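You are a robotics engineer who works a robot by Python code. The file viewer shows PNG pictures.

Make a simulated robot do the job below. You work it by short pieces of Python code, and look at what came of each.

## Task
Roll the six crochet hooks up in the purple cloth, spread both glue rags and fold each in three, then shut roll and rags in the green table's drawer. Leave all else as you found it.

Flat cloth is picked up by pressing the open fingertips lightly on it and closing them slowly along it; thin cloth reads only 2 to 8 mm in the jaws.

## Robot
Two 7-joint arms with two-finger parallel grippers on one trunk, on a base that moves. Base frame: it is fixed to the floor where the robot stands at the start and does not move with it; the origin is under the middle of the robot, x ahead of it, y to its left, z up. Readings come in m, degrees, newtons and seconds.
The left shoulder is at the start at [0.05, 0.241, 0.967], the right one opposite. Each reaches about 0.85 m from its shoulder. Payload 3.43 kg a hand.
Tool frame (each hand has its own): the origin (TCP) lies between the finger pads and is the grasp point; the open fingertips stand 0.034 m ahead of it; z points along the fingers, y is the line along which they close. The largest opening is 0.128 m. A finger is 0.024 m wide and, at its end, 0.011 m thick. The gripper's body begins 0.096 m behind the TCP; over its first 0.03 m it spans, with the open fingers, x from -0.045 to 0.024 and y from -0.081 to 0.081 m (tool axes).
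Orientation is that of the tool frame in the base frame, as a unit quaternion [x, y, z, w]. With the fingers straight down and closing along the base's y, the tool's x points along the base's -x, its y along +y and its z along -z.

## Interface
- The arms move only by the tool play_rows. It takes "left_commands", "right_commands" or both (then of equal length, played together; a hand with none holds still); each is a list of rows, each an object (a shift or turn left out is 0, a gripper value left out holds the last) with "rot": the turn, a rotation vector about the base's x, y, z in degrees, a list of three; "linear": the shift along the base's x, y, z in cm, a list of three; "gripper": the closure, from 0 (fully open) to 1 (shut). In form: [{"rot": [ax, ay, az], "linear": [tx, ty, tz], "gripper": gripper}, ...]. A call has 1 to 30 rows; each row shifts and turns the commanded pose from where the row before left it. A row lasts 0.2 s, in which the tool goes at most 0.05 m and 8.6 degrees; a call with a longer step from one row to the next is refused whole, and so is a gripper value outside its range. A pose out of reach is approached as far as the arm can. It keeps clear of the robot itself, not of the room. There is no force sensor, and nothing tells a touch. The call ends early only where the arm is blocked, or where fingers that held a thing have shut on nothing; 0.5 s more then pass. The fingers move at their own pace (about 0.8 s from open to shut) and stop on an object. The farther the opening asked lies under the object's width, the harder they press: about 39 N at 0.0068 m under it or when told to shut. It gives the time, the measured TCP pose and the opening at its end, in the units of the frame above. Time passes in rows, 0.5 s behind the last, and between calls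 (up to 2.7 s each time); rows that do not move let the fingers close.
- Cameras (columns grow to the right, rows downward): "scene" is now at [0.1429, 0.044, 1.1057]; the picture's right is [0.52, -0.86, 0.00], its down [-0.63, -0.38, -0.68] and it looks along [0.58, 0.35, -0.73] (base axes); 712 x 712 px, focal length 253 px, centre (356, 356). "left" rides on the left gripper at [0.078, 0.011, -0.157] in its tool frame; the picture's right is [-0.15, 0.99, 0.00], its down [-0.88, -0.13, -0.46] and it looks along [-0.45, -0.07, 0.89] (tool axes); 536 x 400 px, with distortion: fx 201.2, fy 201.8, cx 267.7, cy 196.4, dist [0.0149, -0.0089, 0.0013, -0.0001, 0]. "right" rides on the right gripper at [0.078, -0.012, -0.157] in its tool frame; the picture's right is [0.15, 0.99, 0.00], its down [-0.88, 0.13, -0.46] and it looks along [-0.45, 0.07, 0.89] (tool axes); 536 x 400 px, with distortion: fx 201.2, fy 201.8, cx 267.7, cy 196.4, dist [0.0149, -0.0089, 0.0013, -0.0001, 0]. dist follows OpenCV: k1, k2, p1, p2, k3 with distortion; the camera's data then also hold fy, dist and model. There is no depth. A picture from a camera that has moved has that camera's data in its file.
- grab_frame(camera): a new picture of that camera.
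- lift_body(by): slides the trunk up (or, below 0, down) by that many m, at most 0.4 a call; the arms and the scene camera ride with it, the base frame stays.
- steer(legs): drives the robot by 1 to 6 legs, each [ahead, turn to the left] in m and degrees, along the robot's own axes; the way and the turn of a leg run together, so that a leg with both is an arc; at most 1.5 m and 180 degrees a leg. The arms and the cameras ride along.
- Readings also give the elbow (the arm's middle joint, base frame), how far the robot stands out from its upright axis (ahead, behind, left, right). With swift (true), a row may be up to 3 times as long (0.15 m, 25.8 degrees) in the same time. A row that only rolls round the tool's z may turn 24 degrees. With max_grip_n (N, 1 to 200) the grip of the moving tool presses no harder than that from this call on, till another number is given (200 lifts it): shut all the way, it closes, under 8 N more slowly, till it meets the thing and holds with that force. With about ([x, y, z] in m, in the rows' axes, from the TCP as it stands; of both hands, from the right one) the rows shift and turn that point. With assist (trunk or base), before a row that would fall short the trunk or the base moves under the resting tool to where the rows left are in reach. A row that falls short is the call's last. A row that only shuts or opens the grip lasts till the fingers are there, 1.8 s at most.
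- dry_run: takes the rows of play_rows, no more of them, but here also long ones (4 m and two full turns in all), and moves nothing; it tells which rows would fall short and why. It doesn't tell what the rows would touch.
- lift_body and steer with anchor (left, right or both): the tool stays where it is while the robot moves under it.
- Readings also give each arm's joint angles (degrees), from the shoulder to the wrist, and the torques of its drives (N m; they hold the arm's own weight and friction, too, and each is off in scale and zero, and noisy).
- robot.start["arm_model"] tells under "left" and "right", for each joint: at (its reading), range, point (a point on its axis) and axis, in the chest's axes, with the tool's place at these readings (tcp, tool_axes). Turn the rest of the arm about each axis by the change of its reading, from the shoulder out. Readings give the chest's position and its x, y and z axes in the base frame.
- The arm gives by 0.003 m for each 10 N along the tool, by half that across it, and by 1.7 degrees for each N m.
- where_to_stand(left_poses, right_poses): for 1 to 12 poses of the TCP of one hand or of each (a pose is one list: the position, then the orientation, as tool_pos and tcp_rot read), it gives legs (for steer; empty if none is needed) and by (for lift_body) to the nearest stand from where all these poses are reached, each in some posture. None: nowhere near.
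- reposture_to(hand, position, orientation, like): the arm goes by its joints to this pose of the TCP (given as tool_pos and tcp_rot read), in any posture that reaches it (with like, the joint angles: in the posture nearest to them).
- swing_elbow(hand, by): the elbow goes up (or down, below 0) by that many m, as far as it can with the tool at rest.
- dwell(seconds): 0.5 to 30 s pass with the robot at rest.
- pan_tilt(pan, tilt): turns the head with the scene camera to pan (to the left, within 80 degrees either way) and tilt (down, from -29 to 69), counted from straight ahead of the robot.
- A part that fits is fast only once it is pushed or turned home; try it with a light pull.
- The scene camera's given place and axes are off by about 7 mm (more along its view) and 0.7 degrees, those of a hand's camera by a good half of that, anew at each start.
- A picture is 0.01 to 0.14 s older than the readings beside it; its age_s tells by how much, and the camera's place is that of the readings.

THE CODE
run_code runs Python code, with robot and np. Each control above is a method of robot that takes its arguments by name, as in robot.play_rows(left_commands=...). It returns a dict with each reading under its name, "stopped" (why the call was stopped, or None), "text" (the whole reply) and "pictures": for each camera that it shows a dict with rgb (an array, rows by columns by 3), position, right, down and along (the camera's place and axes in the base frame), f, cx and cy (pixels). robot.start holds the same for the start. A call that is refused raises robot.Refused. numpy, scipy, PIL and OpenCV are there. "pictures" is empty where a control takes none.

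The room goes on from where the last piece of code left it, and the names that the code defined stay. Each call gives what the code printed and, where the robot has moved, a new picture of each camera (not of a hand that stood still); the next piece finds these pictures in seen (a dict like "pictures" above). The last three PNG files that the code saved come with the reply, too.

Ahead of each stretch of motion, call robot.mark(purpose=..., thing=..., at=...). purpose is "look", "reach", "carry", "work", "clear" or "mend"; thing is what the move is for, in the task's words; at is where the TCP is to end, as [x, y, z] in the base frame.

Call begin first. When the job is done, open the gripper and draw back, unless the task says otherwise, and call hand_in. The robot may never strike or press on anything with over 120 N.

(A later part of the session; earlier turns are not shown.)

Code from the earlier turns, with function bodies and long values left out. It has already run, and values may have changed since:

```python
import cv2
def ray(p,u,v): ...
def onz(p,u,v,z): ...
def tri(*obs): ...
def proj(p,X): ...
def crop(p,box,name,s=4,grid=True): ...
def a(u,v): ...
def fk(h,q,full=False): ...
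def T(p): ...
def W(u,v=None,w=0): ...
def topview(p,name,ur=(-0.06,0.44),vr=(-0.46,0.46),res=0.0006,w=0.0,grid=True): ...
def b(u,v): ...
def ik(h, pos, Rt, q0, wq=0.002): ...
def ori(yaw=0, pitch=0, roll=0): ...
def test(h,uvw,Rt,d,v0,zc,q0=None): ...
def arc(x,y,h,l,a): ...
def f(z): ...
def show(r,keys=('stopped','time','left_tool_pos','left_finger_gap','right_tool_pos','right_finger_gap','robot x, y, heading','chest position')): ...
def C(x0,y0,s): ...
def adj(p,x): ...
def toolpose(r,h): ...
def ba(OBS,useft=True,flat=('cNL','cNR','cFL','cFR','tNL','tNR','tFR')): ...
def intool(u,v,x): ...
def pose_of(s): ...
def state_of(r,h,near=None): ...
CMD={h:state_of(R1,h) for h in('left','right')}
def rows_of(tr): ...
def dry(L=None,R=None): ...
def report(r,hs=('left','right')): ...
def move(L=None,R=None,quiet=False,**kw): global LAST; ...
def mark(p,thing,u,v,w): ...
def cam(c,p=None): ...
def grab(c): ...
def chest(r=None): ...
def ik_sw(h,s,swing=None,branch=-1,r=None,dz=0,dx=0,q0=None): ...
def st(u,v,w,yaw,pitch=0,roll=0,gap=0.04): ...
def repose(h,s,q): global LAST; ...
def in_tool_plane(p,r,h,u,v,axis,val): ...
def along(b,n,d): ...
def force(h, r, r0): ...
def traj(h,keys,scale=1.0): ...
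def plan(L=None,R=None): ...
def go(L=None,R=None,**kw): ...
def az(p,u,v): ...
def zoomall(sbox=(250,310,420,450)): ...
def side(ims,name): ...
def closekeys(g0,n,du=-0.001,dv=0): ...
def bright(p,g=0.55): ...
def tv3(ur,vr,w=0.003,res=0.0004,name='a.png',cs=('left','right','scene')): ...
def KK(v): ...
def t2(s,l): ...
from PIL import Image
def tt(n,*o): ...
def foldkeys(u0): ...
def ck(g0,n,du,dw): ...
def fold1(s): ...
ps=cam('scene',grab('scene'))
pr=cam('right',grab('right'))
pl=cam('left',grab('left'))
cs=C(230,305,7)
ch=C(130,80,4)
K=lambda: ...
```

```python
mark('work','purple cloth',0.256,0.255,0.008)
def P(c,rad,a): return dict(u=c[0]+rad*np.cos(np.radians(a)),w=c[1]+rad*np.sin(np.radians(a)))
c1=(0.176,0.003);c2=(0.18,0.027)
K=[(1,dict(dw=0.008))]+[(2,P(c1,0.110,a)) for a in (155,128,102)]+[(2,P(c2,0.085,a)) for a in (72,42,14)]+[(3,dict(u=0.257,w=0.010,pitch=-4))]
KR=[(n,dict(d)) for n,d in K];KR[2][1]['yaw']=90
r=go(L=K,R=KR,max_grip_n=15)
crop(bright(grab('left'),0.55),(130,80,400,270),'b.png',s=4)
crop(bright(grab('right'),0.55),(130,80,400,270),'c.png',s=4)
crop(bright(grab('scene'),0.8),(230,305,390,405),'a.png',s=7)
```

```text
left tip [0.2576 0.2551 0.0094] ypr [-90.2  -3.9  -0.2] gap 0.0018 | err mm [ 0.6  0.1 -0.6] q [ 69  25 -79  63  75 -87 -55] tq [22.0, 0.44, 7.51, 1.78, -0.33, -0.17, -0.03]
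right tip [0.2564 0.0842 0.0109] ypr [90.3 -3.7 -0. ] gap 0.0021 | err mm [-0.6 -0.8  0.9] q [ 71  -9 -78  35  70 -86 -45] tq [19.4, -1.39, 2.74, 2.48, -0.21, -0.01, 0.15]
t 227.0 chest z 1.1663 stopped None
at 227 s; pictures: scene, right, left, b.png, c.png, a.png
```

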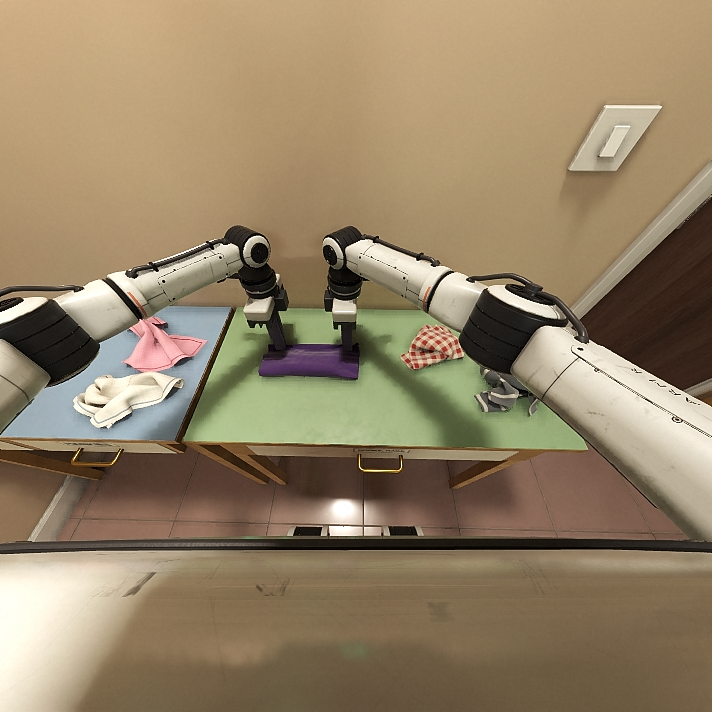

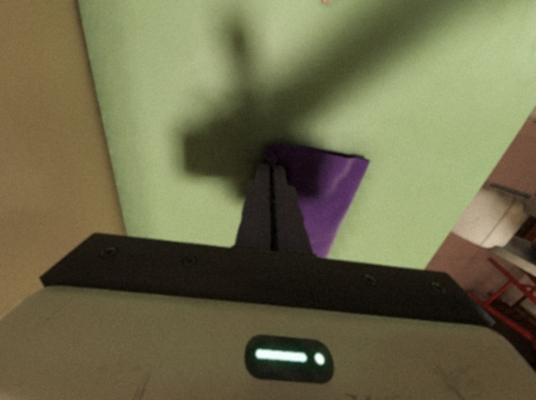

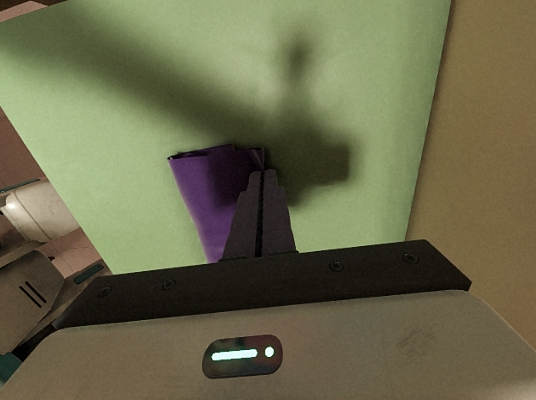

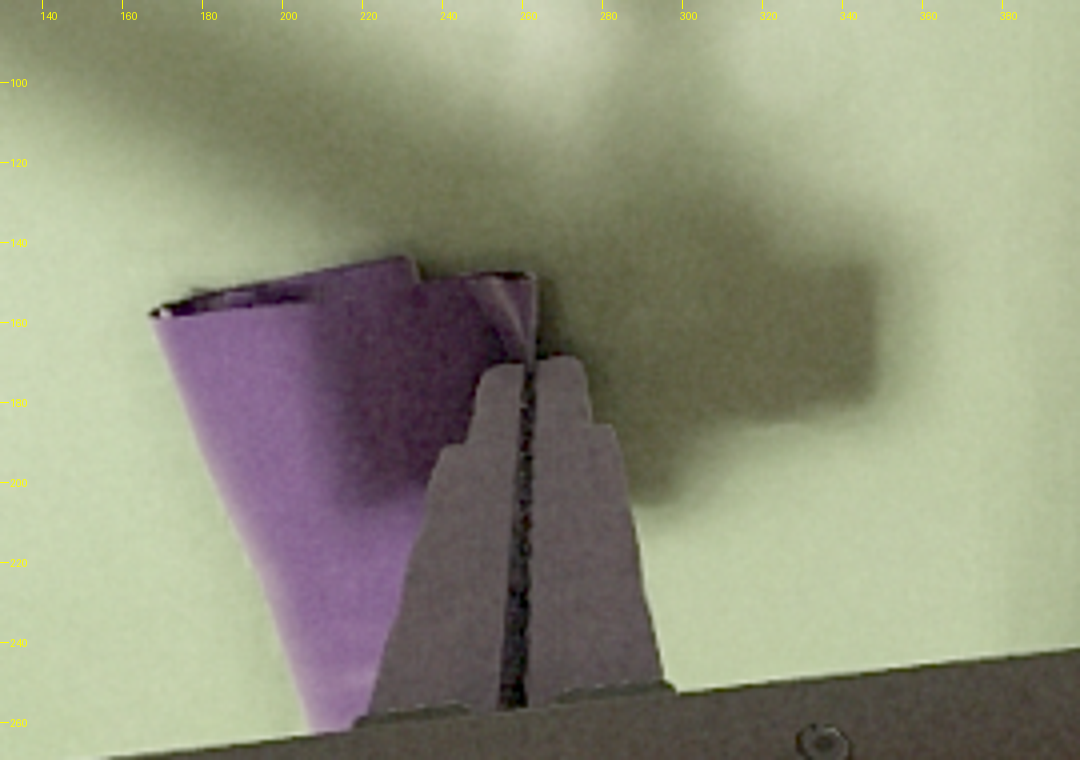

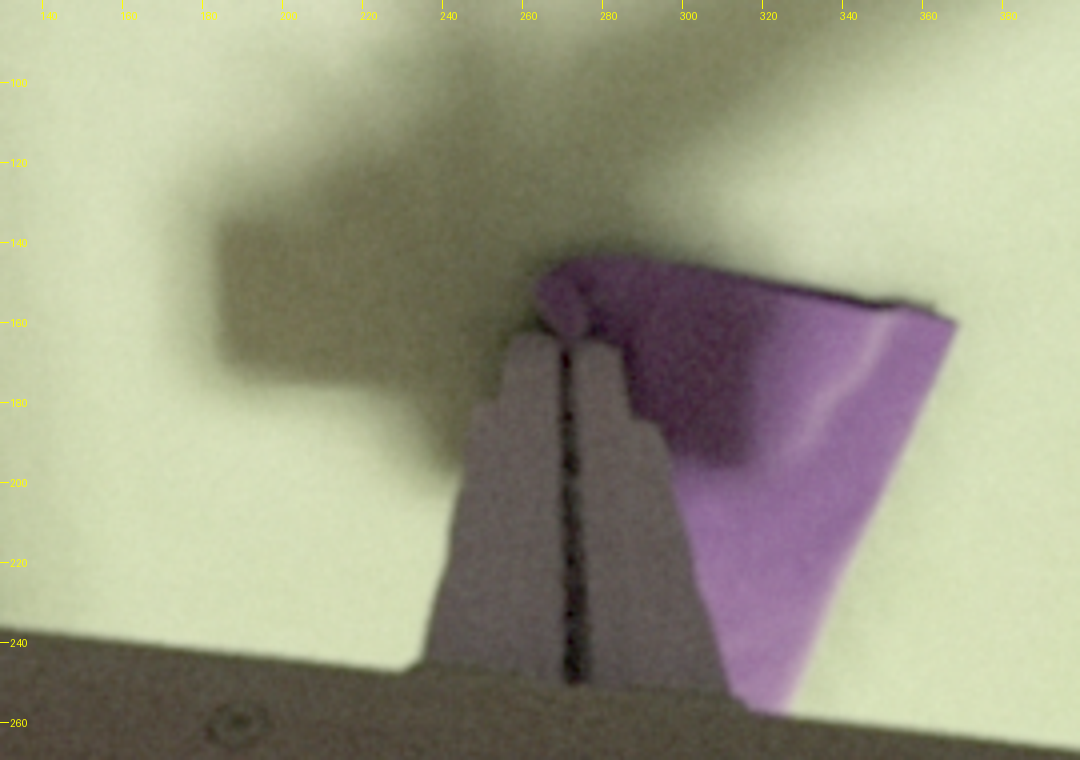

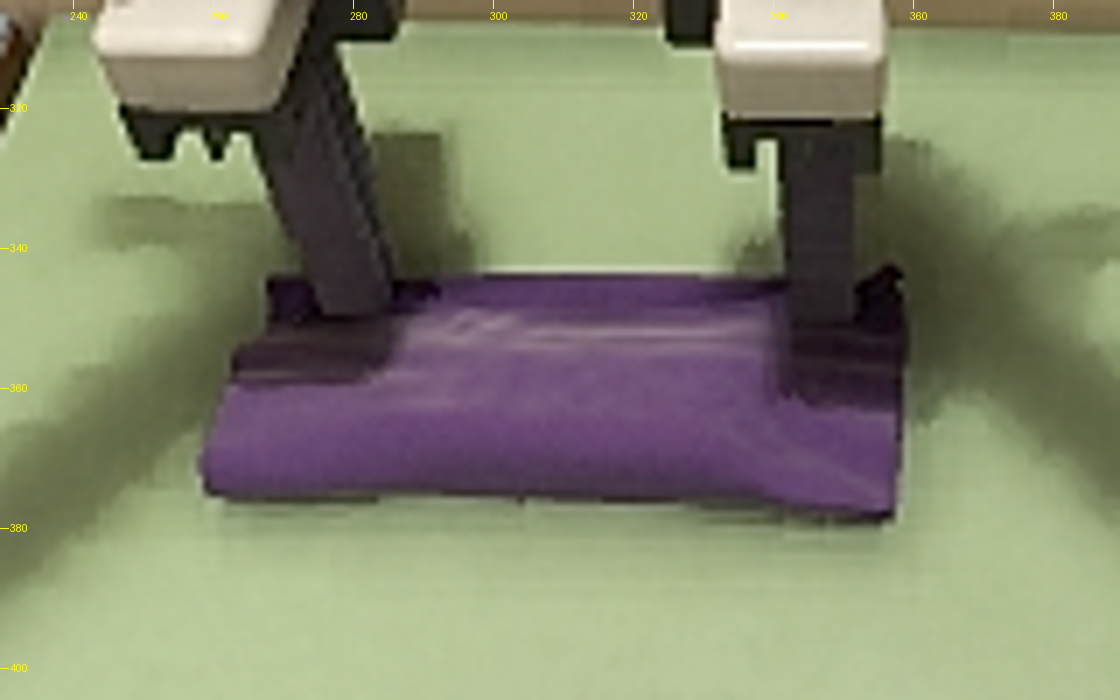

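```python
mark('work','purple cloth',0.256,0.255,0.004)
r=go(L=[(2,dict(u=0.256,w=0.0045)),(2,dict(gap=0.014,du=0.003)),(2,dict(du=0.003))],R=[(2,dict(u=0.2565,w=0.003)),(2,dict(gap=0.014,du=0.003)),(2,dict(du=0.003))],max_grip_n=15)
mark('clear','purple cloth',0.20,0.17,0.13)
r=go(L=[(3,dict(w=0.05)),(5,dict(u=0.19,v=0.17,w=0.13,pitch=0,gap=0.03))],R=[(3,dict(w=0.055,pitch=0)),(5,dict(u=0.19,v=-0.10,w=0.14,gap=0.05,roll=-15))],max_grip_n=15)
crop(bright(grab('left'),0.6),(130,80,400,270),'b.png',s=4)
crop(bright(grab('scene'),0.8),(230,305,390,405),'a.png',s=7)
Image.fromarray(grab('right')['rgb']).resize((1340,1000),Image.BICUBIC).save('c.png')
```

```text
left tip [0.2631 0.2552 0.004 ] ypr [-90.2  -3.9  -0.2] gap 0.0138 | err mm [ 1.1  0.2 -0.5] q [ 69  24 -79  60  75 -86 -56] tq [21.88, 0.22, 7.25, 1.92, -0.15, -0.05, -0.02]
right tip [0.2629 0.0842 0.003 ] ypr [90.2 -3.7 -0. ] gap 0.0140 | err mm [ 0.4 -0.8 -0. ] q [ 71 -12 -78  29  70 -84 -49] tq [20.04, -2.86, 2.77, 2.52, -0.06, 0.09, 0.09]
t 228.6 chest z 1.1663 stopped None
left tip [0.1908 0.1706 0.1294] ypr [-90.2   0.    0.2] gap 0.0299 | err mm [ 0.8  0.6 -0.6] q [ 77  27 -75  92  78 -99 -29] tq [20.37, -1.01, 8.99, 0.64, -0.06, -0.18, -0.08]
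right tip [ 0.1905 -0.1008  0.1401] ypr [ 90.2   0.4 -14.9] gap 0.0491 | err mm [ 0.5 -0.8  0.1] q [  88   26  -90   92   82 -103  -24] tq [17.02, -0.35, 4.99, 0.21, -0.17, -0.18, 0.02]
t 231.1 chest z 1.1664 stopped None
at 231 s; pictures: scene, right, left, b.png, a.png, c.png
```

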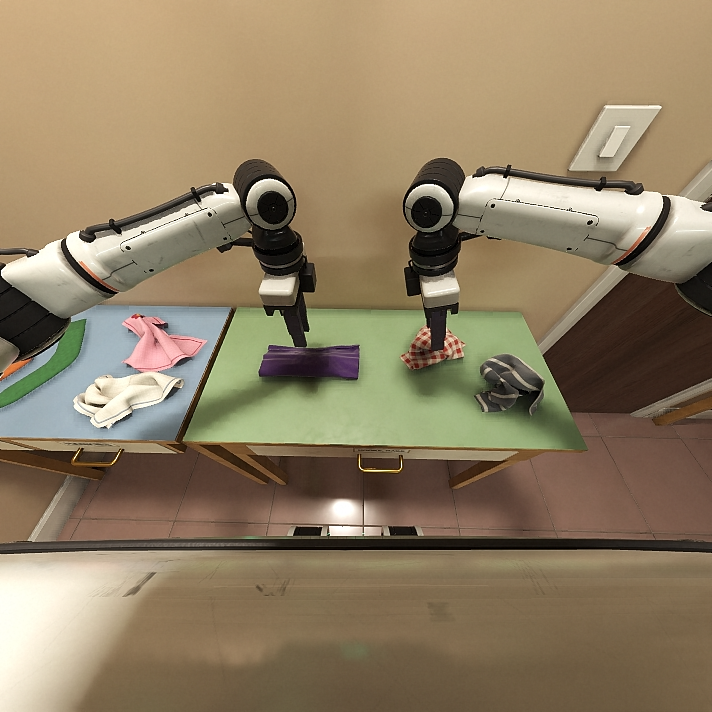

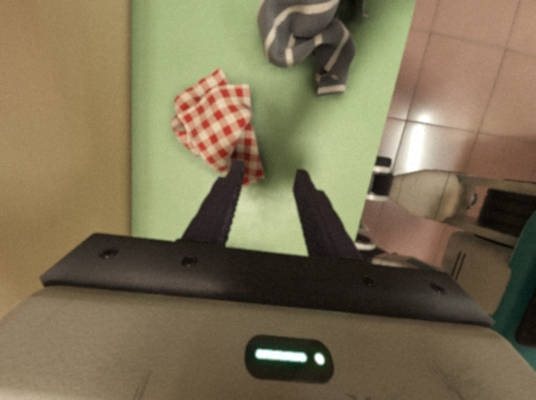

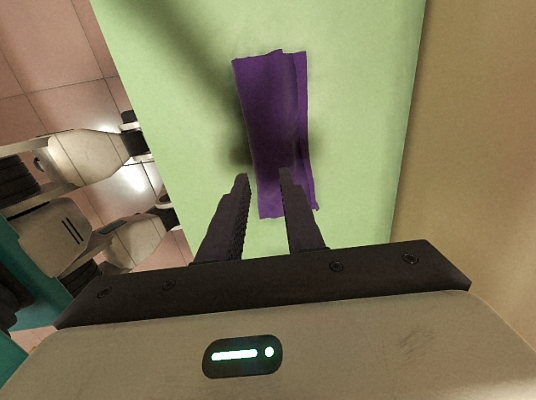

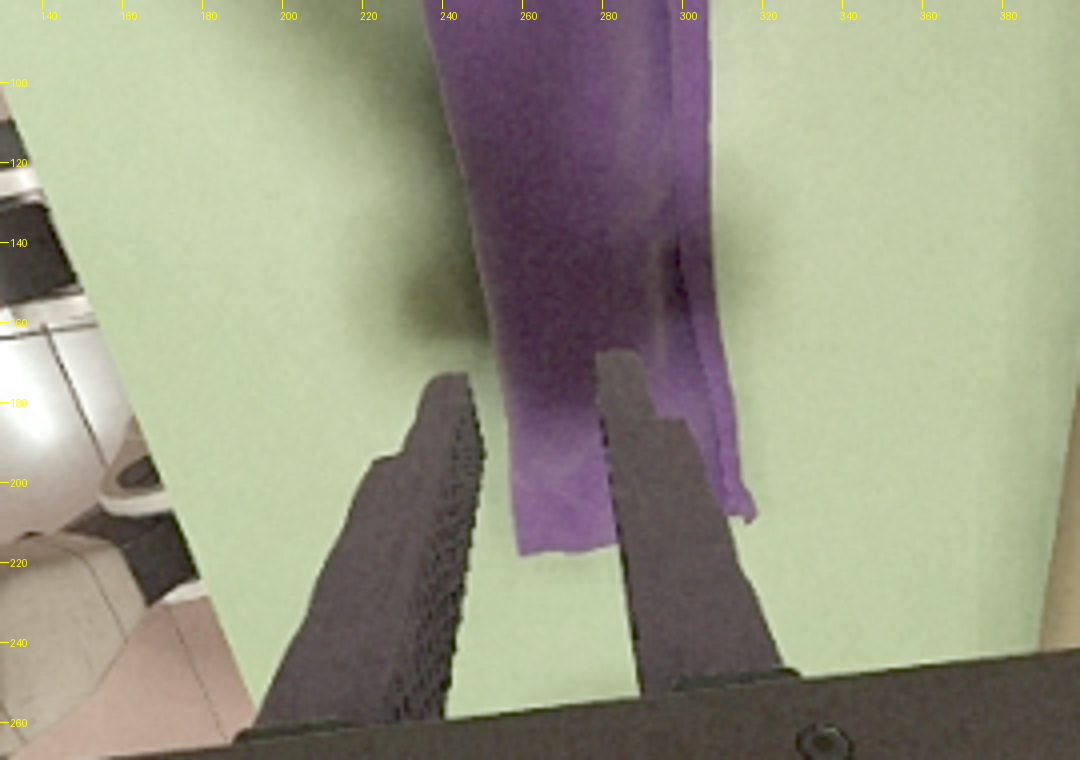

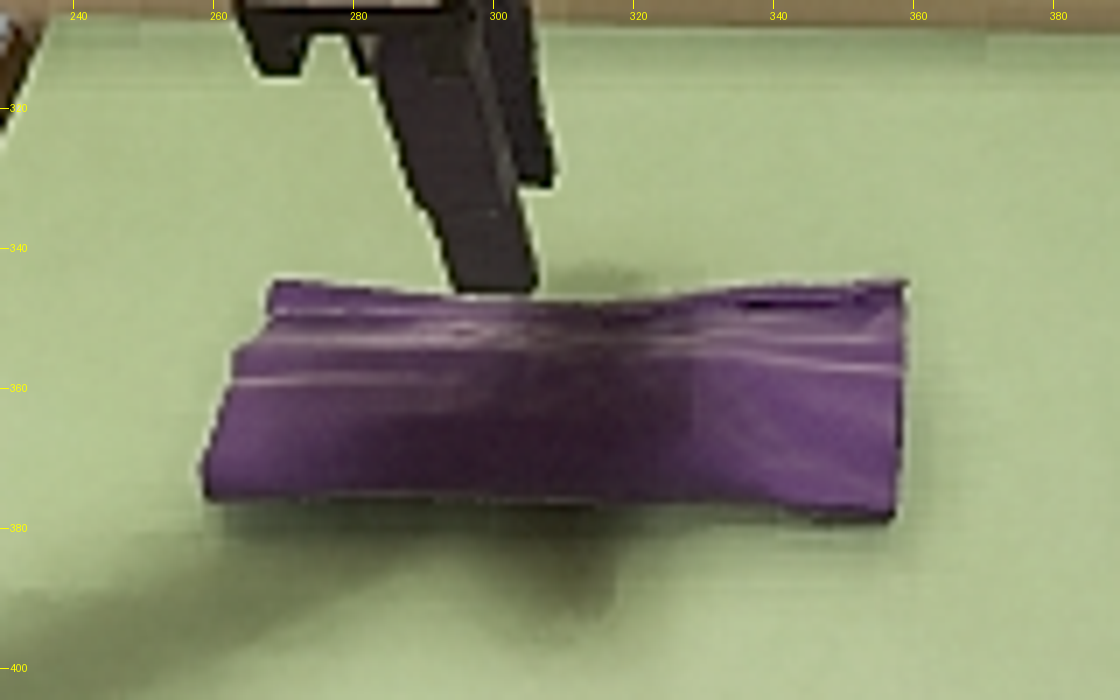

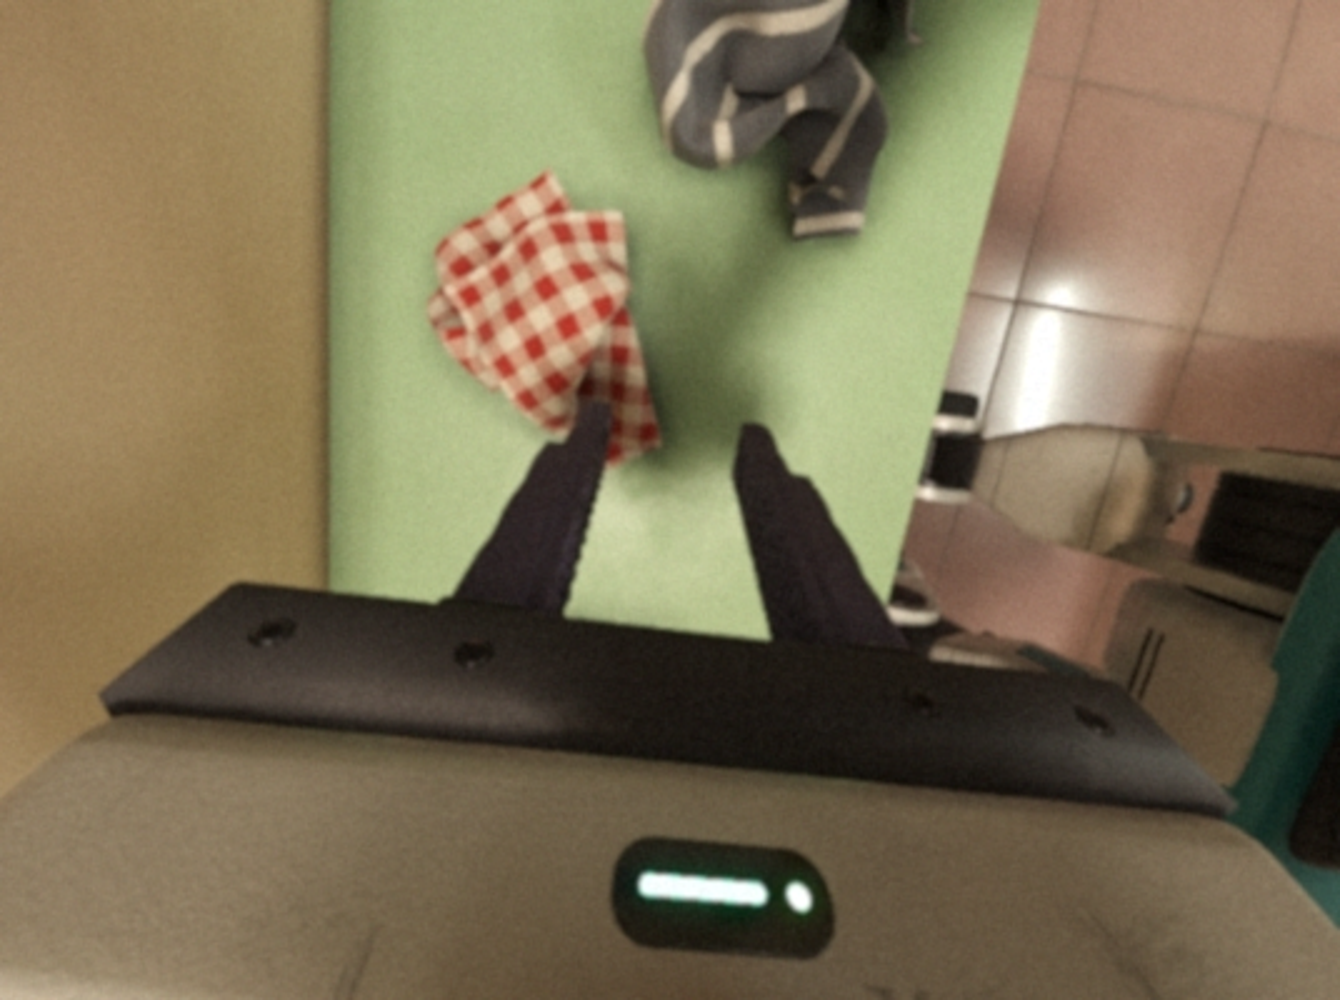

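```python
def avg(c,n=8):
    ps_=[grab(c) for _ in range(n)];p=dict(ps_[0]);p['rgb']=np.mean([q['rgb'].astype(np.float32) for q in ps_],0).round().astype(np.uint8);p['f32']=np.mean([q['rgb'].astype(np.float32) for q in ps_],0);return cam(c,p)
def sharp(p,s=1.0,it=15):
    x=p.get('f32',p['rgb'].astype(np.float32))+1;e=x.copy()
    for i in range(it): e*=cv2.GaussianBlur(x/cv2.GaussianBlur(e,(0,0),s),(0,0),s)
    q=dict(p);q['rgb']=np.clip(e-1,0,255).astype(np.uint8);return q
ps=avg('scene');pr=avg('right')
crop(bright(sharp(pr,1.0,20),0.8),(160,55,280,195),'a.png',s=8)
crop(bright(ps,0.8),(390,310,560,425),'b.png',s=8)
crop(bright(sharp(pr,1.0,20),0.6),(245,0,385,105),'c.png',s=8)
RAG0=dict(s=ps,r=pr)
```

```text
at 231 s; pictures: a.png, b.png, c.png
```

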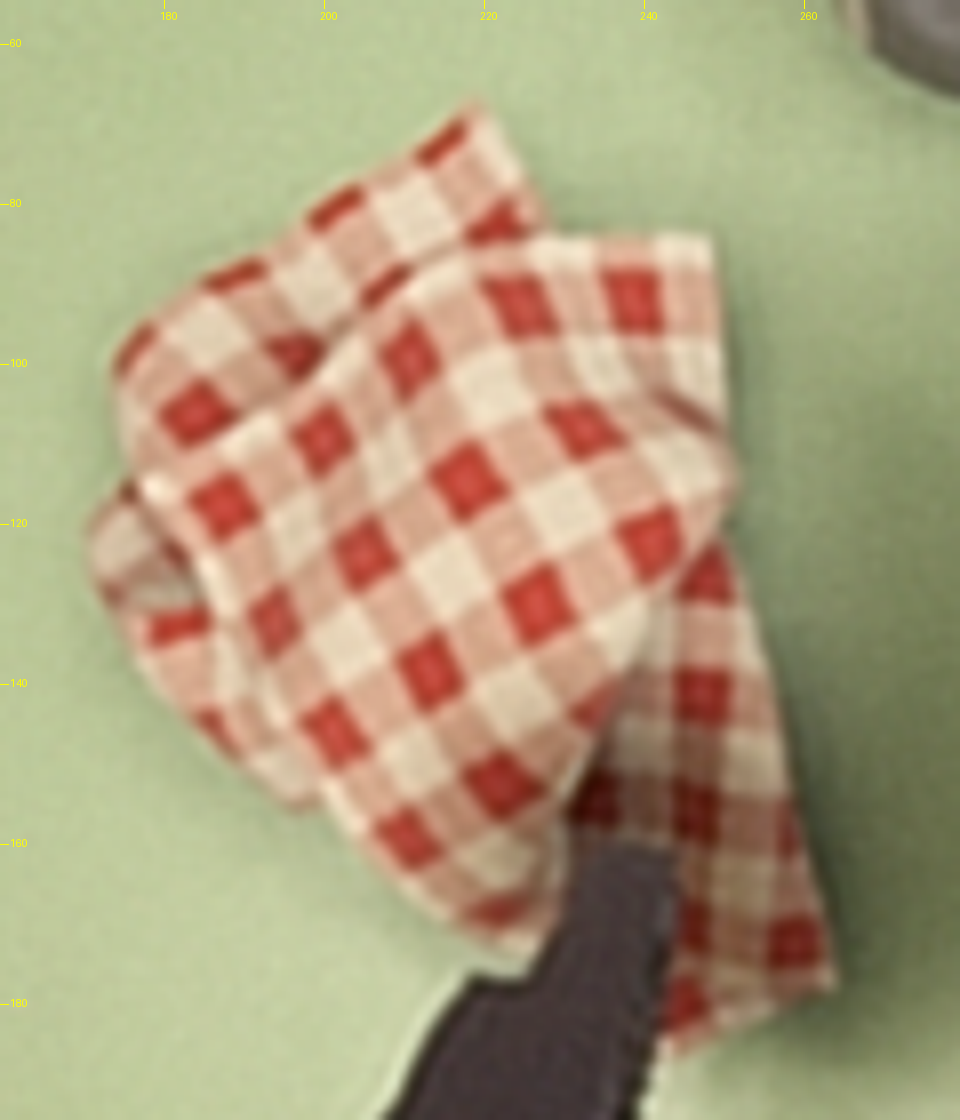

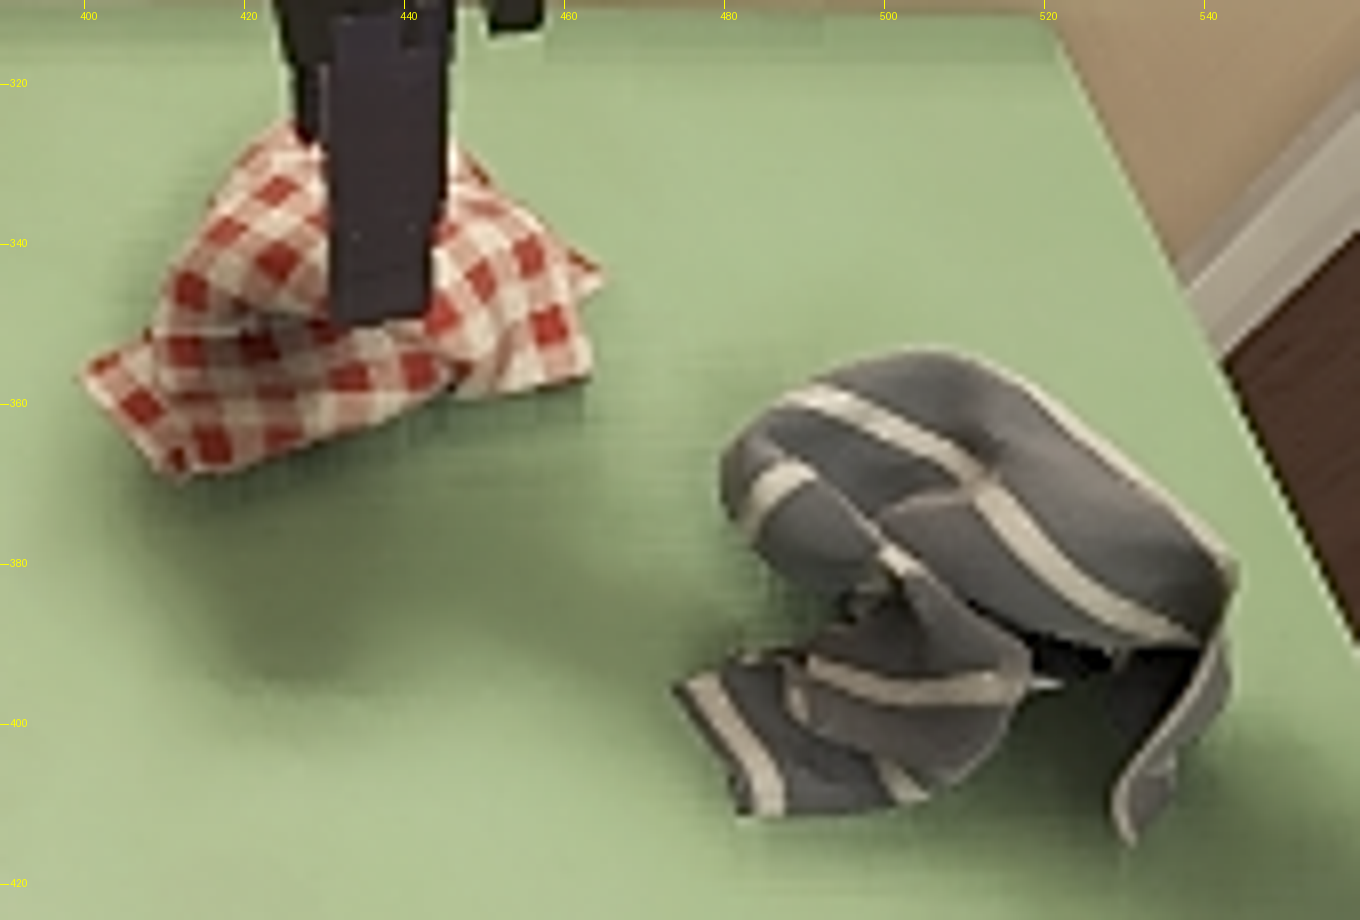

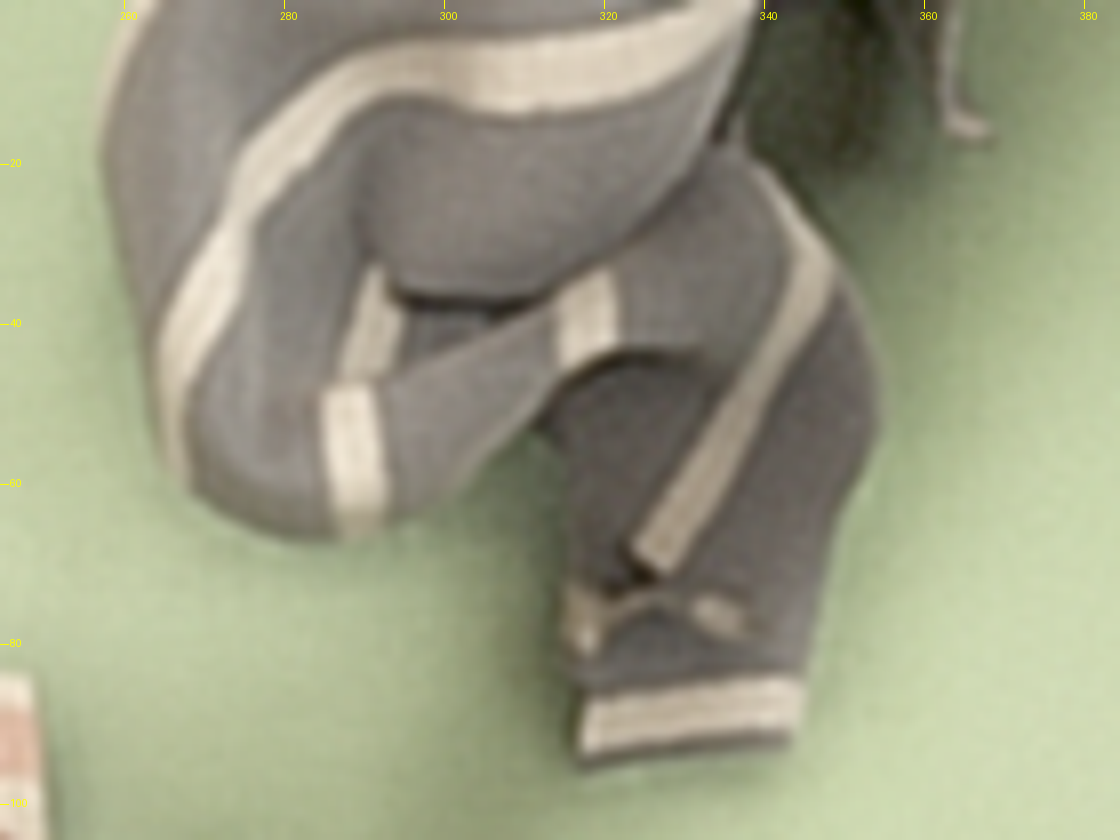

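```python
ca=C(160,55,8);cb=C(390,310,8);cc=C(245,0,8)
tt('A',(pr,*ca(708,236)),(ps,*cb(592,378)))
tt('A red',(pr,*ca(633,298)),(ps,*cb(548,325)))
tt('A red2',(pr,*ca(520,305)),(ps,*cb(527,257)))
tt('A red3',(pr,*ca(583,428)),(ps,*cb(483,280)))
tt('B',(pr,*ca(478,100)),(ps,*cb(605,272)))
tt('Cc',(pr,*ca(836,985)),(ps,*cb(180,480)))
tt('D',(pr,*ca(670,1050)),(ps,*cb(78,377)))
tt('top',(pr,*ca(502,783)),(ps,*cb(277,263)))
tt('g1',(pr,*cc(582,770)),(ps,*cb(672,688)))
tt('g2',(pr,*cc(790,745)),(ps,*cb(738,813)))
tt('g3',(pr,*cc(990,130)),(ps,*cb(1133,843)))
tt('gtop',(pr,*cc(585,315)),(ps,*cb(897,560)))
topview(bright(sharp(pr,1.0,20),0.8),'a.png',ur=(0.14,0.38),vr=(-0.26,-0.02),res=0.00028,w=0.012)
```

```text
A [ 0.234  -0.2169  0.0109] [0.0003, 0.0003]
A red [ 0.2449 -0.201   0.0243] [0.0, 0.0]
A red2 [ 0.2623 -0.1939  0.0369] [0.0, 0.0]
A red3 [ 0.2486 -0.1752  0.0423] [0.0003, 0.0003]
B [ 0.2788 -0.233   0.009 ] [0.0004, 0.0004]
Cc [ 0.1917 -0.0807  0.0116] [0.0006, 0.0006]
D [ 0.2273 -0.0573  0.01  ] [0.0064, 0.0064]
top [ 0.258  -0.1134  0.0372] [0.0002, 0.0002]
g1 [ 0.1268 -0.2177  0.0058] [0.0003, 0.0003]
g2 [ 0.088  -0.2271  0.006 ] [0.0004, 0.0004]
g3 [ 0.0775 -0.3276  0.0146] [0.001, 0.001]
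gtop [ 0.1483 -0.2722  0.0452] [0.0004, 0.0004]
at 231 s; pictures: a.png
```

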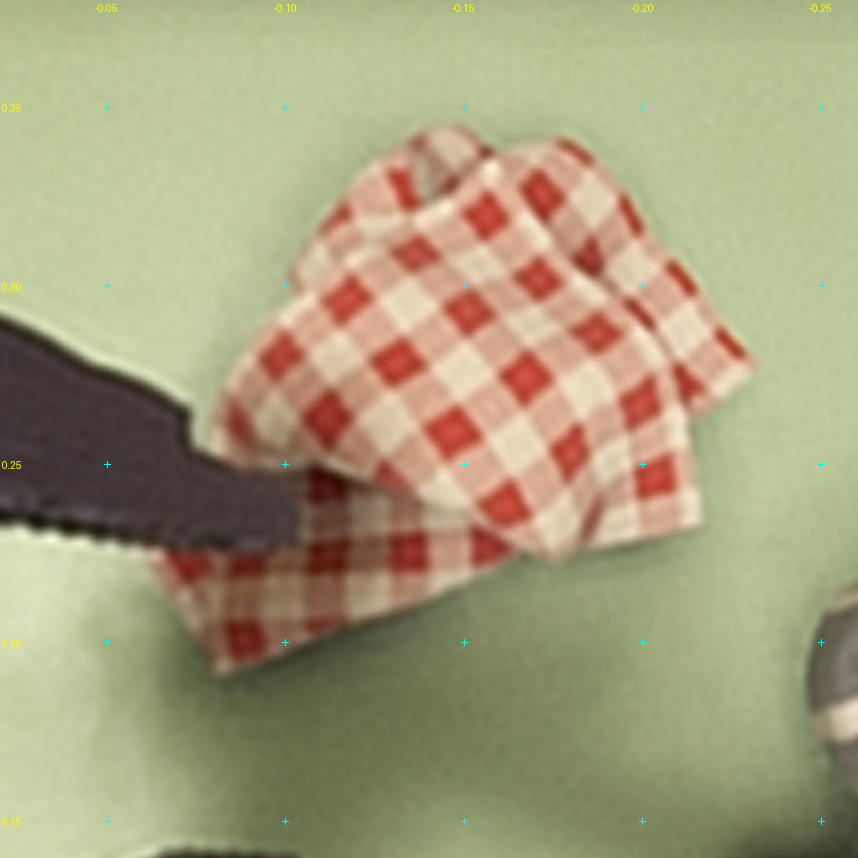

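```python
mark('reach','red-checked glue rag',0.225,-0.04,0.07)
KL=[(7,dict(u=0.222,v=-0.04,w=0.075,roll=-8,gap=0.04))]
KR=[(7,dict(u=0.236,v=-0.214,w=0.07,roll=0,yaw=56,gap=0.045))]
r=go(L=KL,R=KR,max_grip_n=15)
pl=avg('left',4);pr=avg('right',6);ps=avg('scene',6)
crop(bright(pl,0.8),(190,120,380,260),'a.png',s=6)
crop(bright(sharp(pr,1.0,15),0.8),(150,110,340,260),'b.png',s=6)
crop(bright(ps,0.8),(380,310,480,390),'c.png',s=10)
```

```text
left tip [ 0.2223 -0.0398  0.0742] ypr [-90.2  -0.1  -7.8] gap 0.0408 | err mm [ 0.3  0.2 -0.8] q [ 73  -7 -76  55  72 -86 -32] tq [22.0, -2.59, 7.1, 2.59, -0.1, 0.02, -0.01]
right tip [ 0.2366 -0.2153  0.0703] ypr [55.9  0.  -0.1] gap 0.0460 | err mm [ 0.6 -1.3  0.3] q [ 77  46 -84  85  81 -86 -16] tq [17.52, 1.29, 5.03, 1.41, -0.12, 0.07, 0.11]
t 233.3 chest z 1.1663 stopped None
at 233 s; pictures: scene, right, left, a.png, b.png, c.png
```

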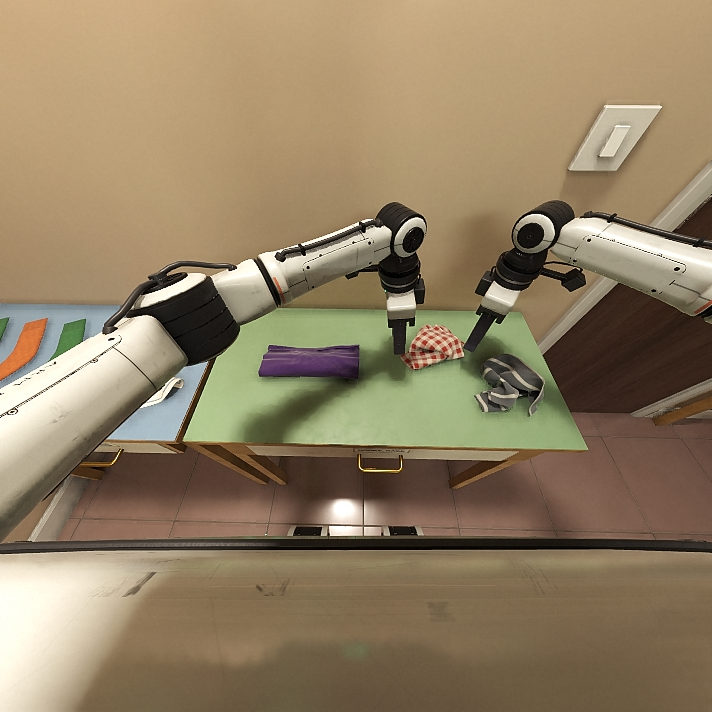

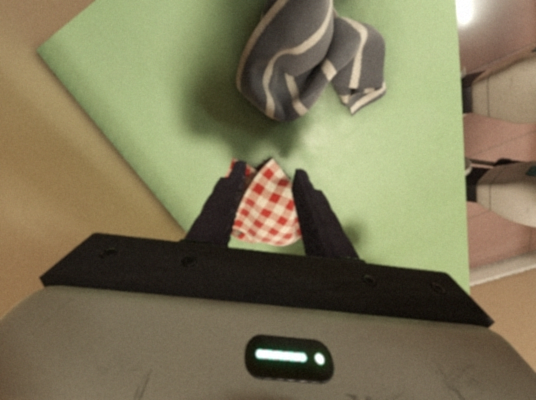

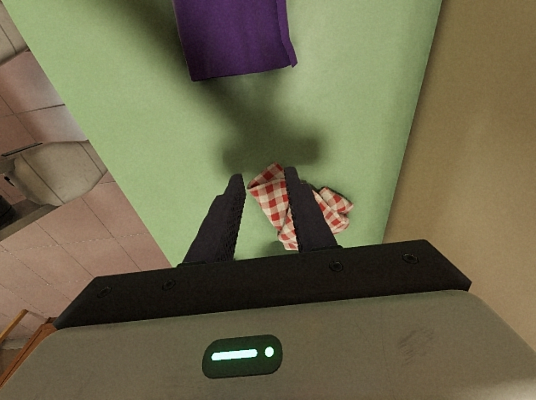

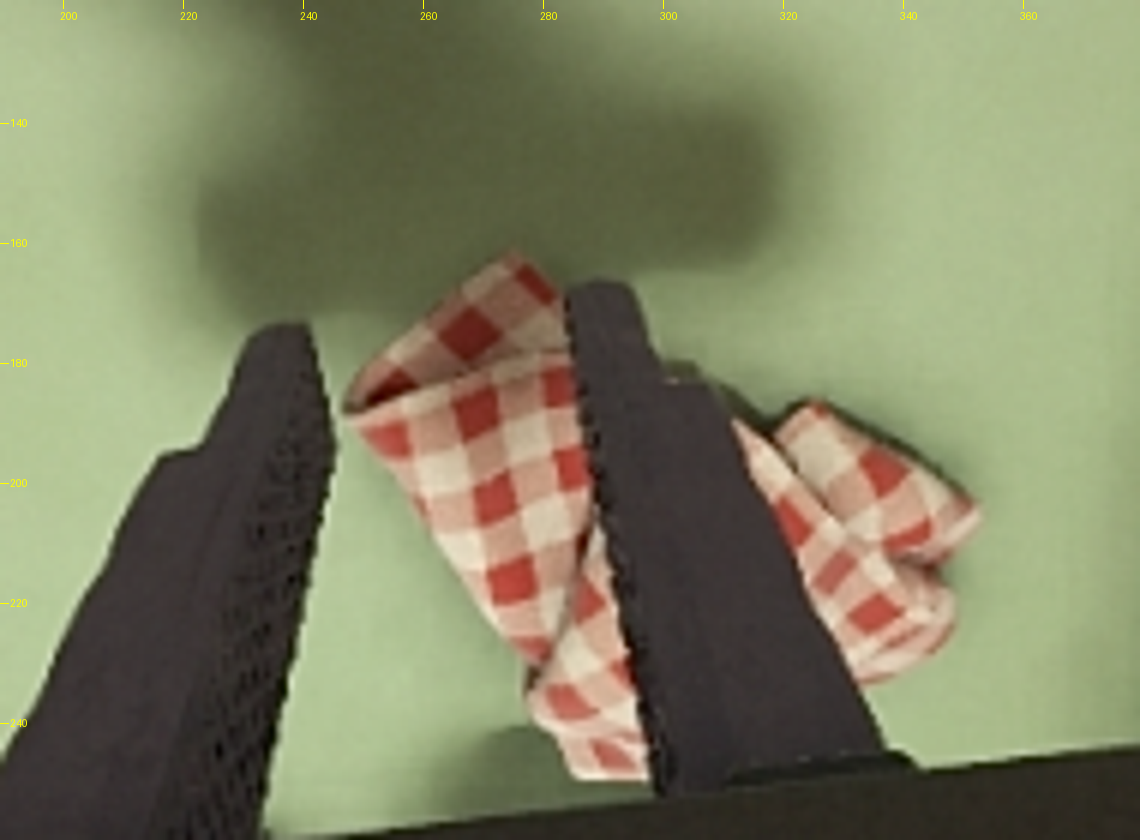

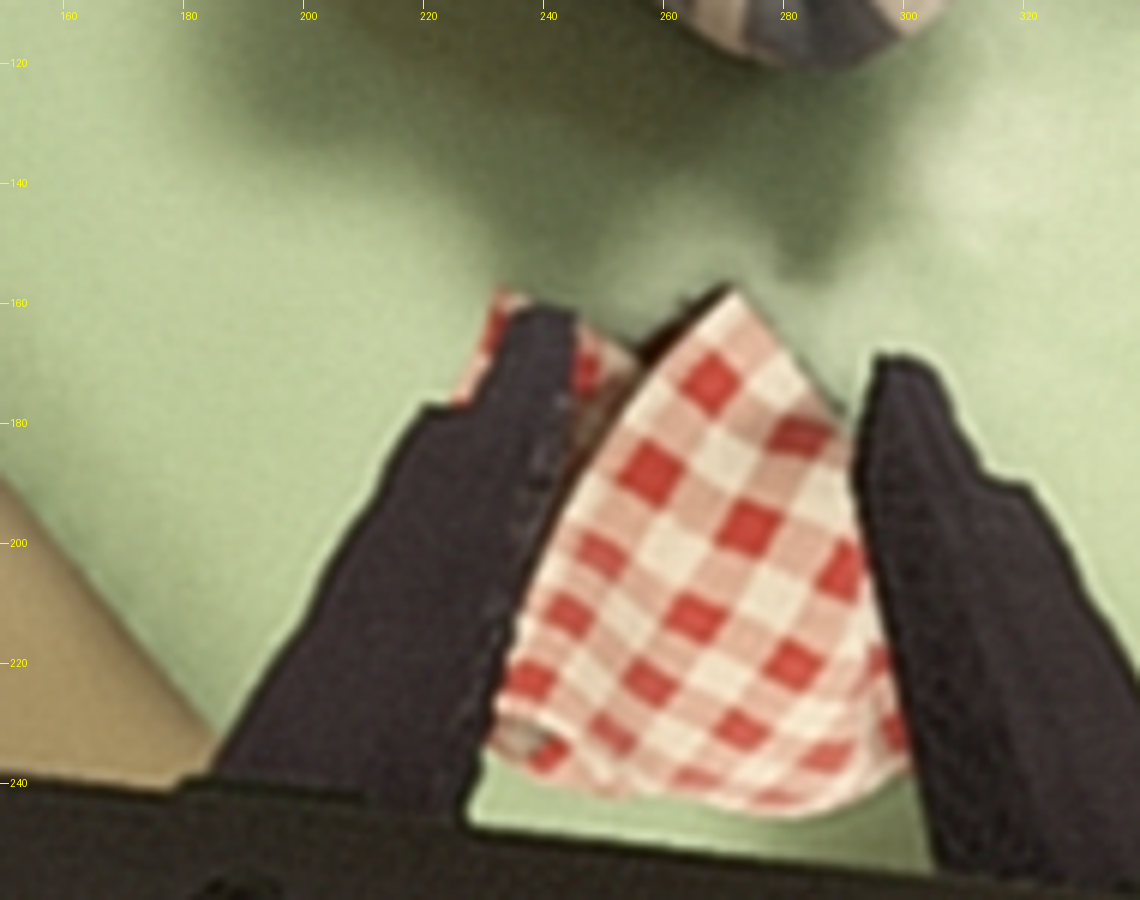

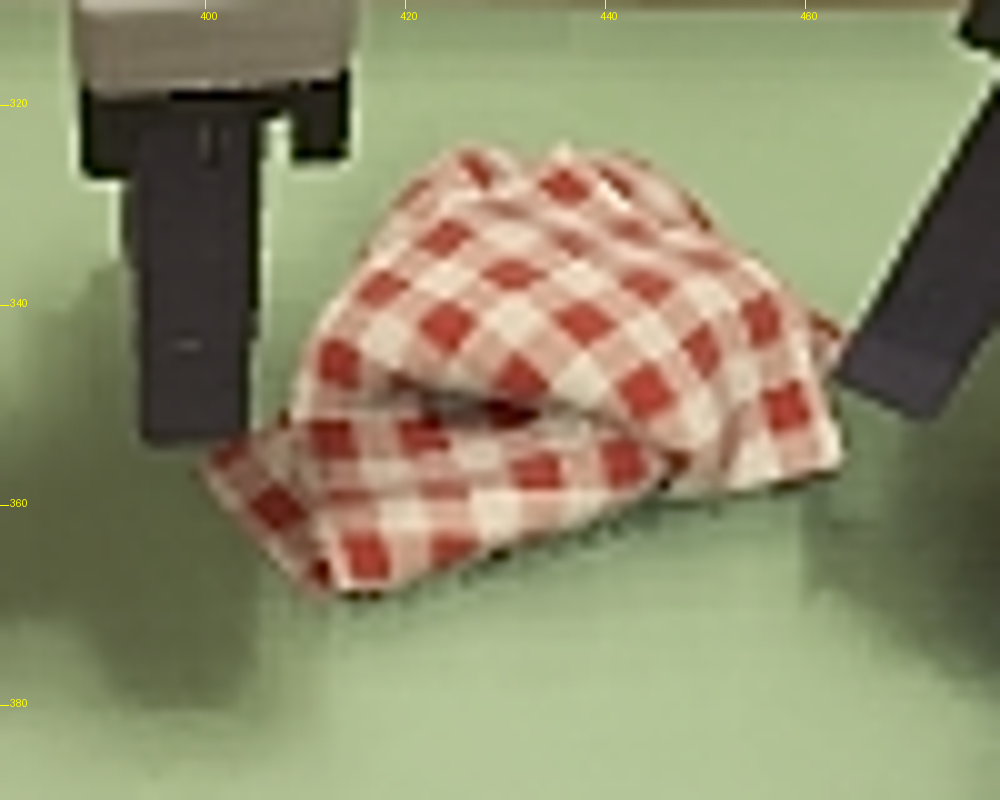

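```python
ca=C(190,120,6);cb=C(150,110,6);cc=C(380,310,10)
tt('D',(pl,*ca(515,250)),(ps,*cc(196,462)))
tt('Dred',(pl,*ca(470,332)),(ps,*cc(278,508)))
tt('Cc',(pl,*ca(343,410)),(ps,*cc(322,597)))
tt('up red1',(pl,*ca(385,440)),(ps,*cc(365,557)))
tt('up red3',(pl,*ca(556,385)),(ps,*cc(328,437)))
tt('A',(pr,*cb(735,288)),(ps,*cc(843,466)))
tt('A red',(pr,*cb(710,382)),(ps,*cc(787,408)))
tt('A red2',(pr,*cb(650,470)),(ps,*cc(762,318)))
tt('A redn',(pr,*cb(800,437)),(ps,*cc(738,440)))
print('upper edge',T(onz(pl,*ca(550,352),0.75+0.014)).round(4))
```

```text
D [ 0.2364 -0.0525  0.0066] [0.0004, 0.0004]
Dred [ 0.2234 -0.0725  0.0048] [0.0006, 0.0006]
Cc [ 0.1911 -0.08    0.0155] [0.0014, 0.0014]
up red1 [ 0.2001 -0.0896  0.0185] [0.0002, 0.0002]
up red3 [ 0.2417 -0.0863  0.011 ] [0.0005, 0.0005]
A [ 0.2318 -0.2157  0.0163] [0.0001, 0.0001]
A red [ 0.2444 -0.2018  0.0235] [0.0002, 0.0002]
A red2 [ 0.2617 -0.1946  0.0377] [0.0007, 0.0007]
A redn [ 0.2314 -0.1847  0.0282] [0.0006, 0.0006]
upper edge [ 0.241  -0.0749  0.014 ]
at 233 s; pictures: none, as the robot has not moved
```

```python
mark('reach','red-checked glue rag',0.2347,-0.0593,0.001)
r=go(L=[(3,dict(u=0.2345,v=-0.057,w=0.025,roll=-2,yaw=-102,gap=0.044)),(3,dict(u=0.2345,v=-0.0595,w=0.0015,roll=0,yaw=-104))]+ck(0.044,6,0,0),
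     R=[(3,dict(u=0.2365,v=-0.2105,w=0.035,yaw=51,gap=0.04)),(3,dict(u=0.2372,v=-0.2095,w=0.009))]+ck(0.04,6,0,0),max_grip_n=15)
pl=avg('left',2);pr=avg('right',4);ps=avg('scene',4)
crop(bright(pl,0.8),(190,120,380,260),'a.png',s=5)
crop(bright(sharp(pr,1.0,15),0.8),(150,110,340,260),'b.png',s=5)
crop(bright(ps,0.8),(380,310,480,390),'c.png',s=10)
```

```text
Traceback (most recent call last):
  File "code104", line 3, in <module>
    r=go(L=[(3,dict(u=0.2345,v=-0.057,w=0.025,roll=-2,yaw=-102,gap=0.044)),(3,dict(u=0.2345,v=-0.0595,w=0.0015,roll=0,yaw=-104))]+ck(0.044,6,0,0),
  File "code24", line 28, in go
    if 'every row is in reach' not in d['text']: raise RuntimeError('dry run (%d rows): '%n+d['text'])
                                                 ^^^^^^^^^^^^^^^^^^^^^^^^^^^^^^^^^^^^^^^^^^^^^^^^^^^^^
RuntimeError: dry run (15 rows): left hand would fall short: row 3, 4, 5, 6 (row 3: the arm would meet the robot's body; short by 0.014 m and 3.0 degrees; no clear posture reaches the last pose from here; it does with the base 0.1 m ahead and 0.0 to the left; it does with the tool turned by [3.0, -15.0, 0.0] degrees about the base axes; with assist the robot looks for a place from which the rows are in reach)
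at 233 s; pictures: scene
```

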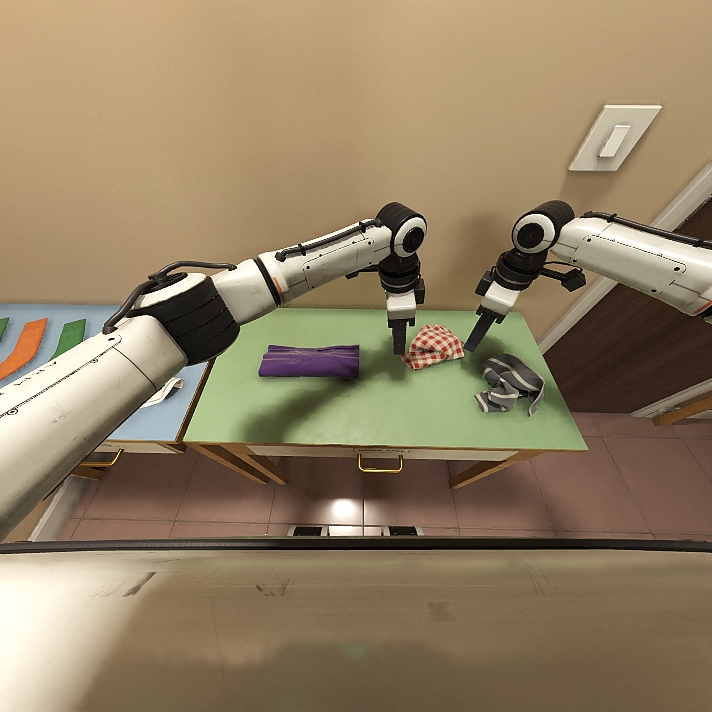

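```python
mark('reach','red-checked glue rag',0.2223,-0.04,0.075)
r=robot.steer(legs=[[0.02,-16]],anchor='both');LAST=r
print(r['text'][:900])
def sync(r):
    global LAST
    LAST=r
    for h in ('left','right'):
        g=CMD[h][6];CMD[h]=state_of(r,h,CMD[h][3]);CMD[h][6]=g
report(r);
pl=avg('left',2);pr=avg('right',4);ps=avg('scene',4)
crop(bright(pl,0.8),(190,120,380,260),'a.png',s=6)
crop(bright(sharp(pr,1.0,15),0.8),(150,110,340,260),'b.png',s=6)
topview(bright(ps,0.8),'c.png',ur=(-0.06,0.44),vr=(-0.46,0.46),res=0.0007,w=0.0)
```

```text
time: 236.4
left_tool_pos: [0.6954, 0.3301, 0.8582]
left_tcp_rot: [0.539, 0.839, -0.037, 0.061]
left_finger_gap: 0.0408
left_joint angles: [69.7, 20.5, -74.9, 85.8, 72.1, -87.9, -13.3]
left_joint torques: [20.96, -1.42, 8.52, 1.89, -0.02, 0.2, -0.05]
left_elbow: [0.482, 0.584, 1.068]
right_tool_pos: [0.7827, 0.1718, 0.8541]
right_tcp_rot: [-0.645, 0.764, -0.001, 0.001]
right_finger_gap: 0.046
right_joint angles: [79.0, 21.1, -85.6, 69.1, 80.1, -86.6, -22.7]
right_joint torques: [20.04, 0.5, 4.72, 1.35, -0.14, 0.09, 0.13]
right_elbow: [0.605, -0.07, 1.111]
trunk travel left (down, up): [-0.337, 0.064]
robot x, y, heading: [0.2123, 0.1978, 9.8]
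stands out: [0.63, 0.28, 0.4, 0.4]
chest position: [0.2121, 0.202, 1.1661]
chest axes: [[0.9858, 0.1681, 0.0], [-0.1681, 0.9858, -0.0002], [0.0, 0.0002, 1.0]]
head pan, tilt: [0.1, 55.1]
left tip [ 0.2232 -0.0412  0.0745] ypr [-90.1   0.2  -8.2] gap 0.0408 | err mm [ 1.2 -1.2 -0.5] q [ 70  20 -75  86  72 -88 -13] tq [20.96, -1.42, 8.52, 1.89, -0.02, 0.2, -0.05]
right tip [ 0.2364 -0.2167  0.0701] ypr [55.7  0.1 -0.1] gap 0.0460 | err mm [ 0.4 -2.7  0.1] q [ 79  21 -86  69  80 -87 -23] tq [20.04, 0.5, 4.72, 1.35, -0.14, 0.09, 0.13]
t 236.4 chest z 1.1661 stopped None
at 236 s; pictures: scene, a.png, b.png, c.png
```

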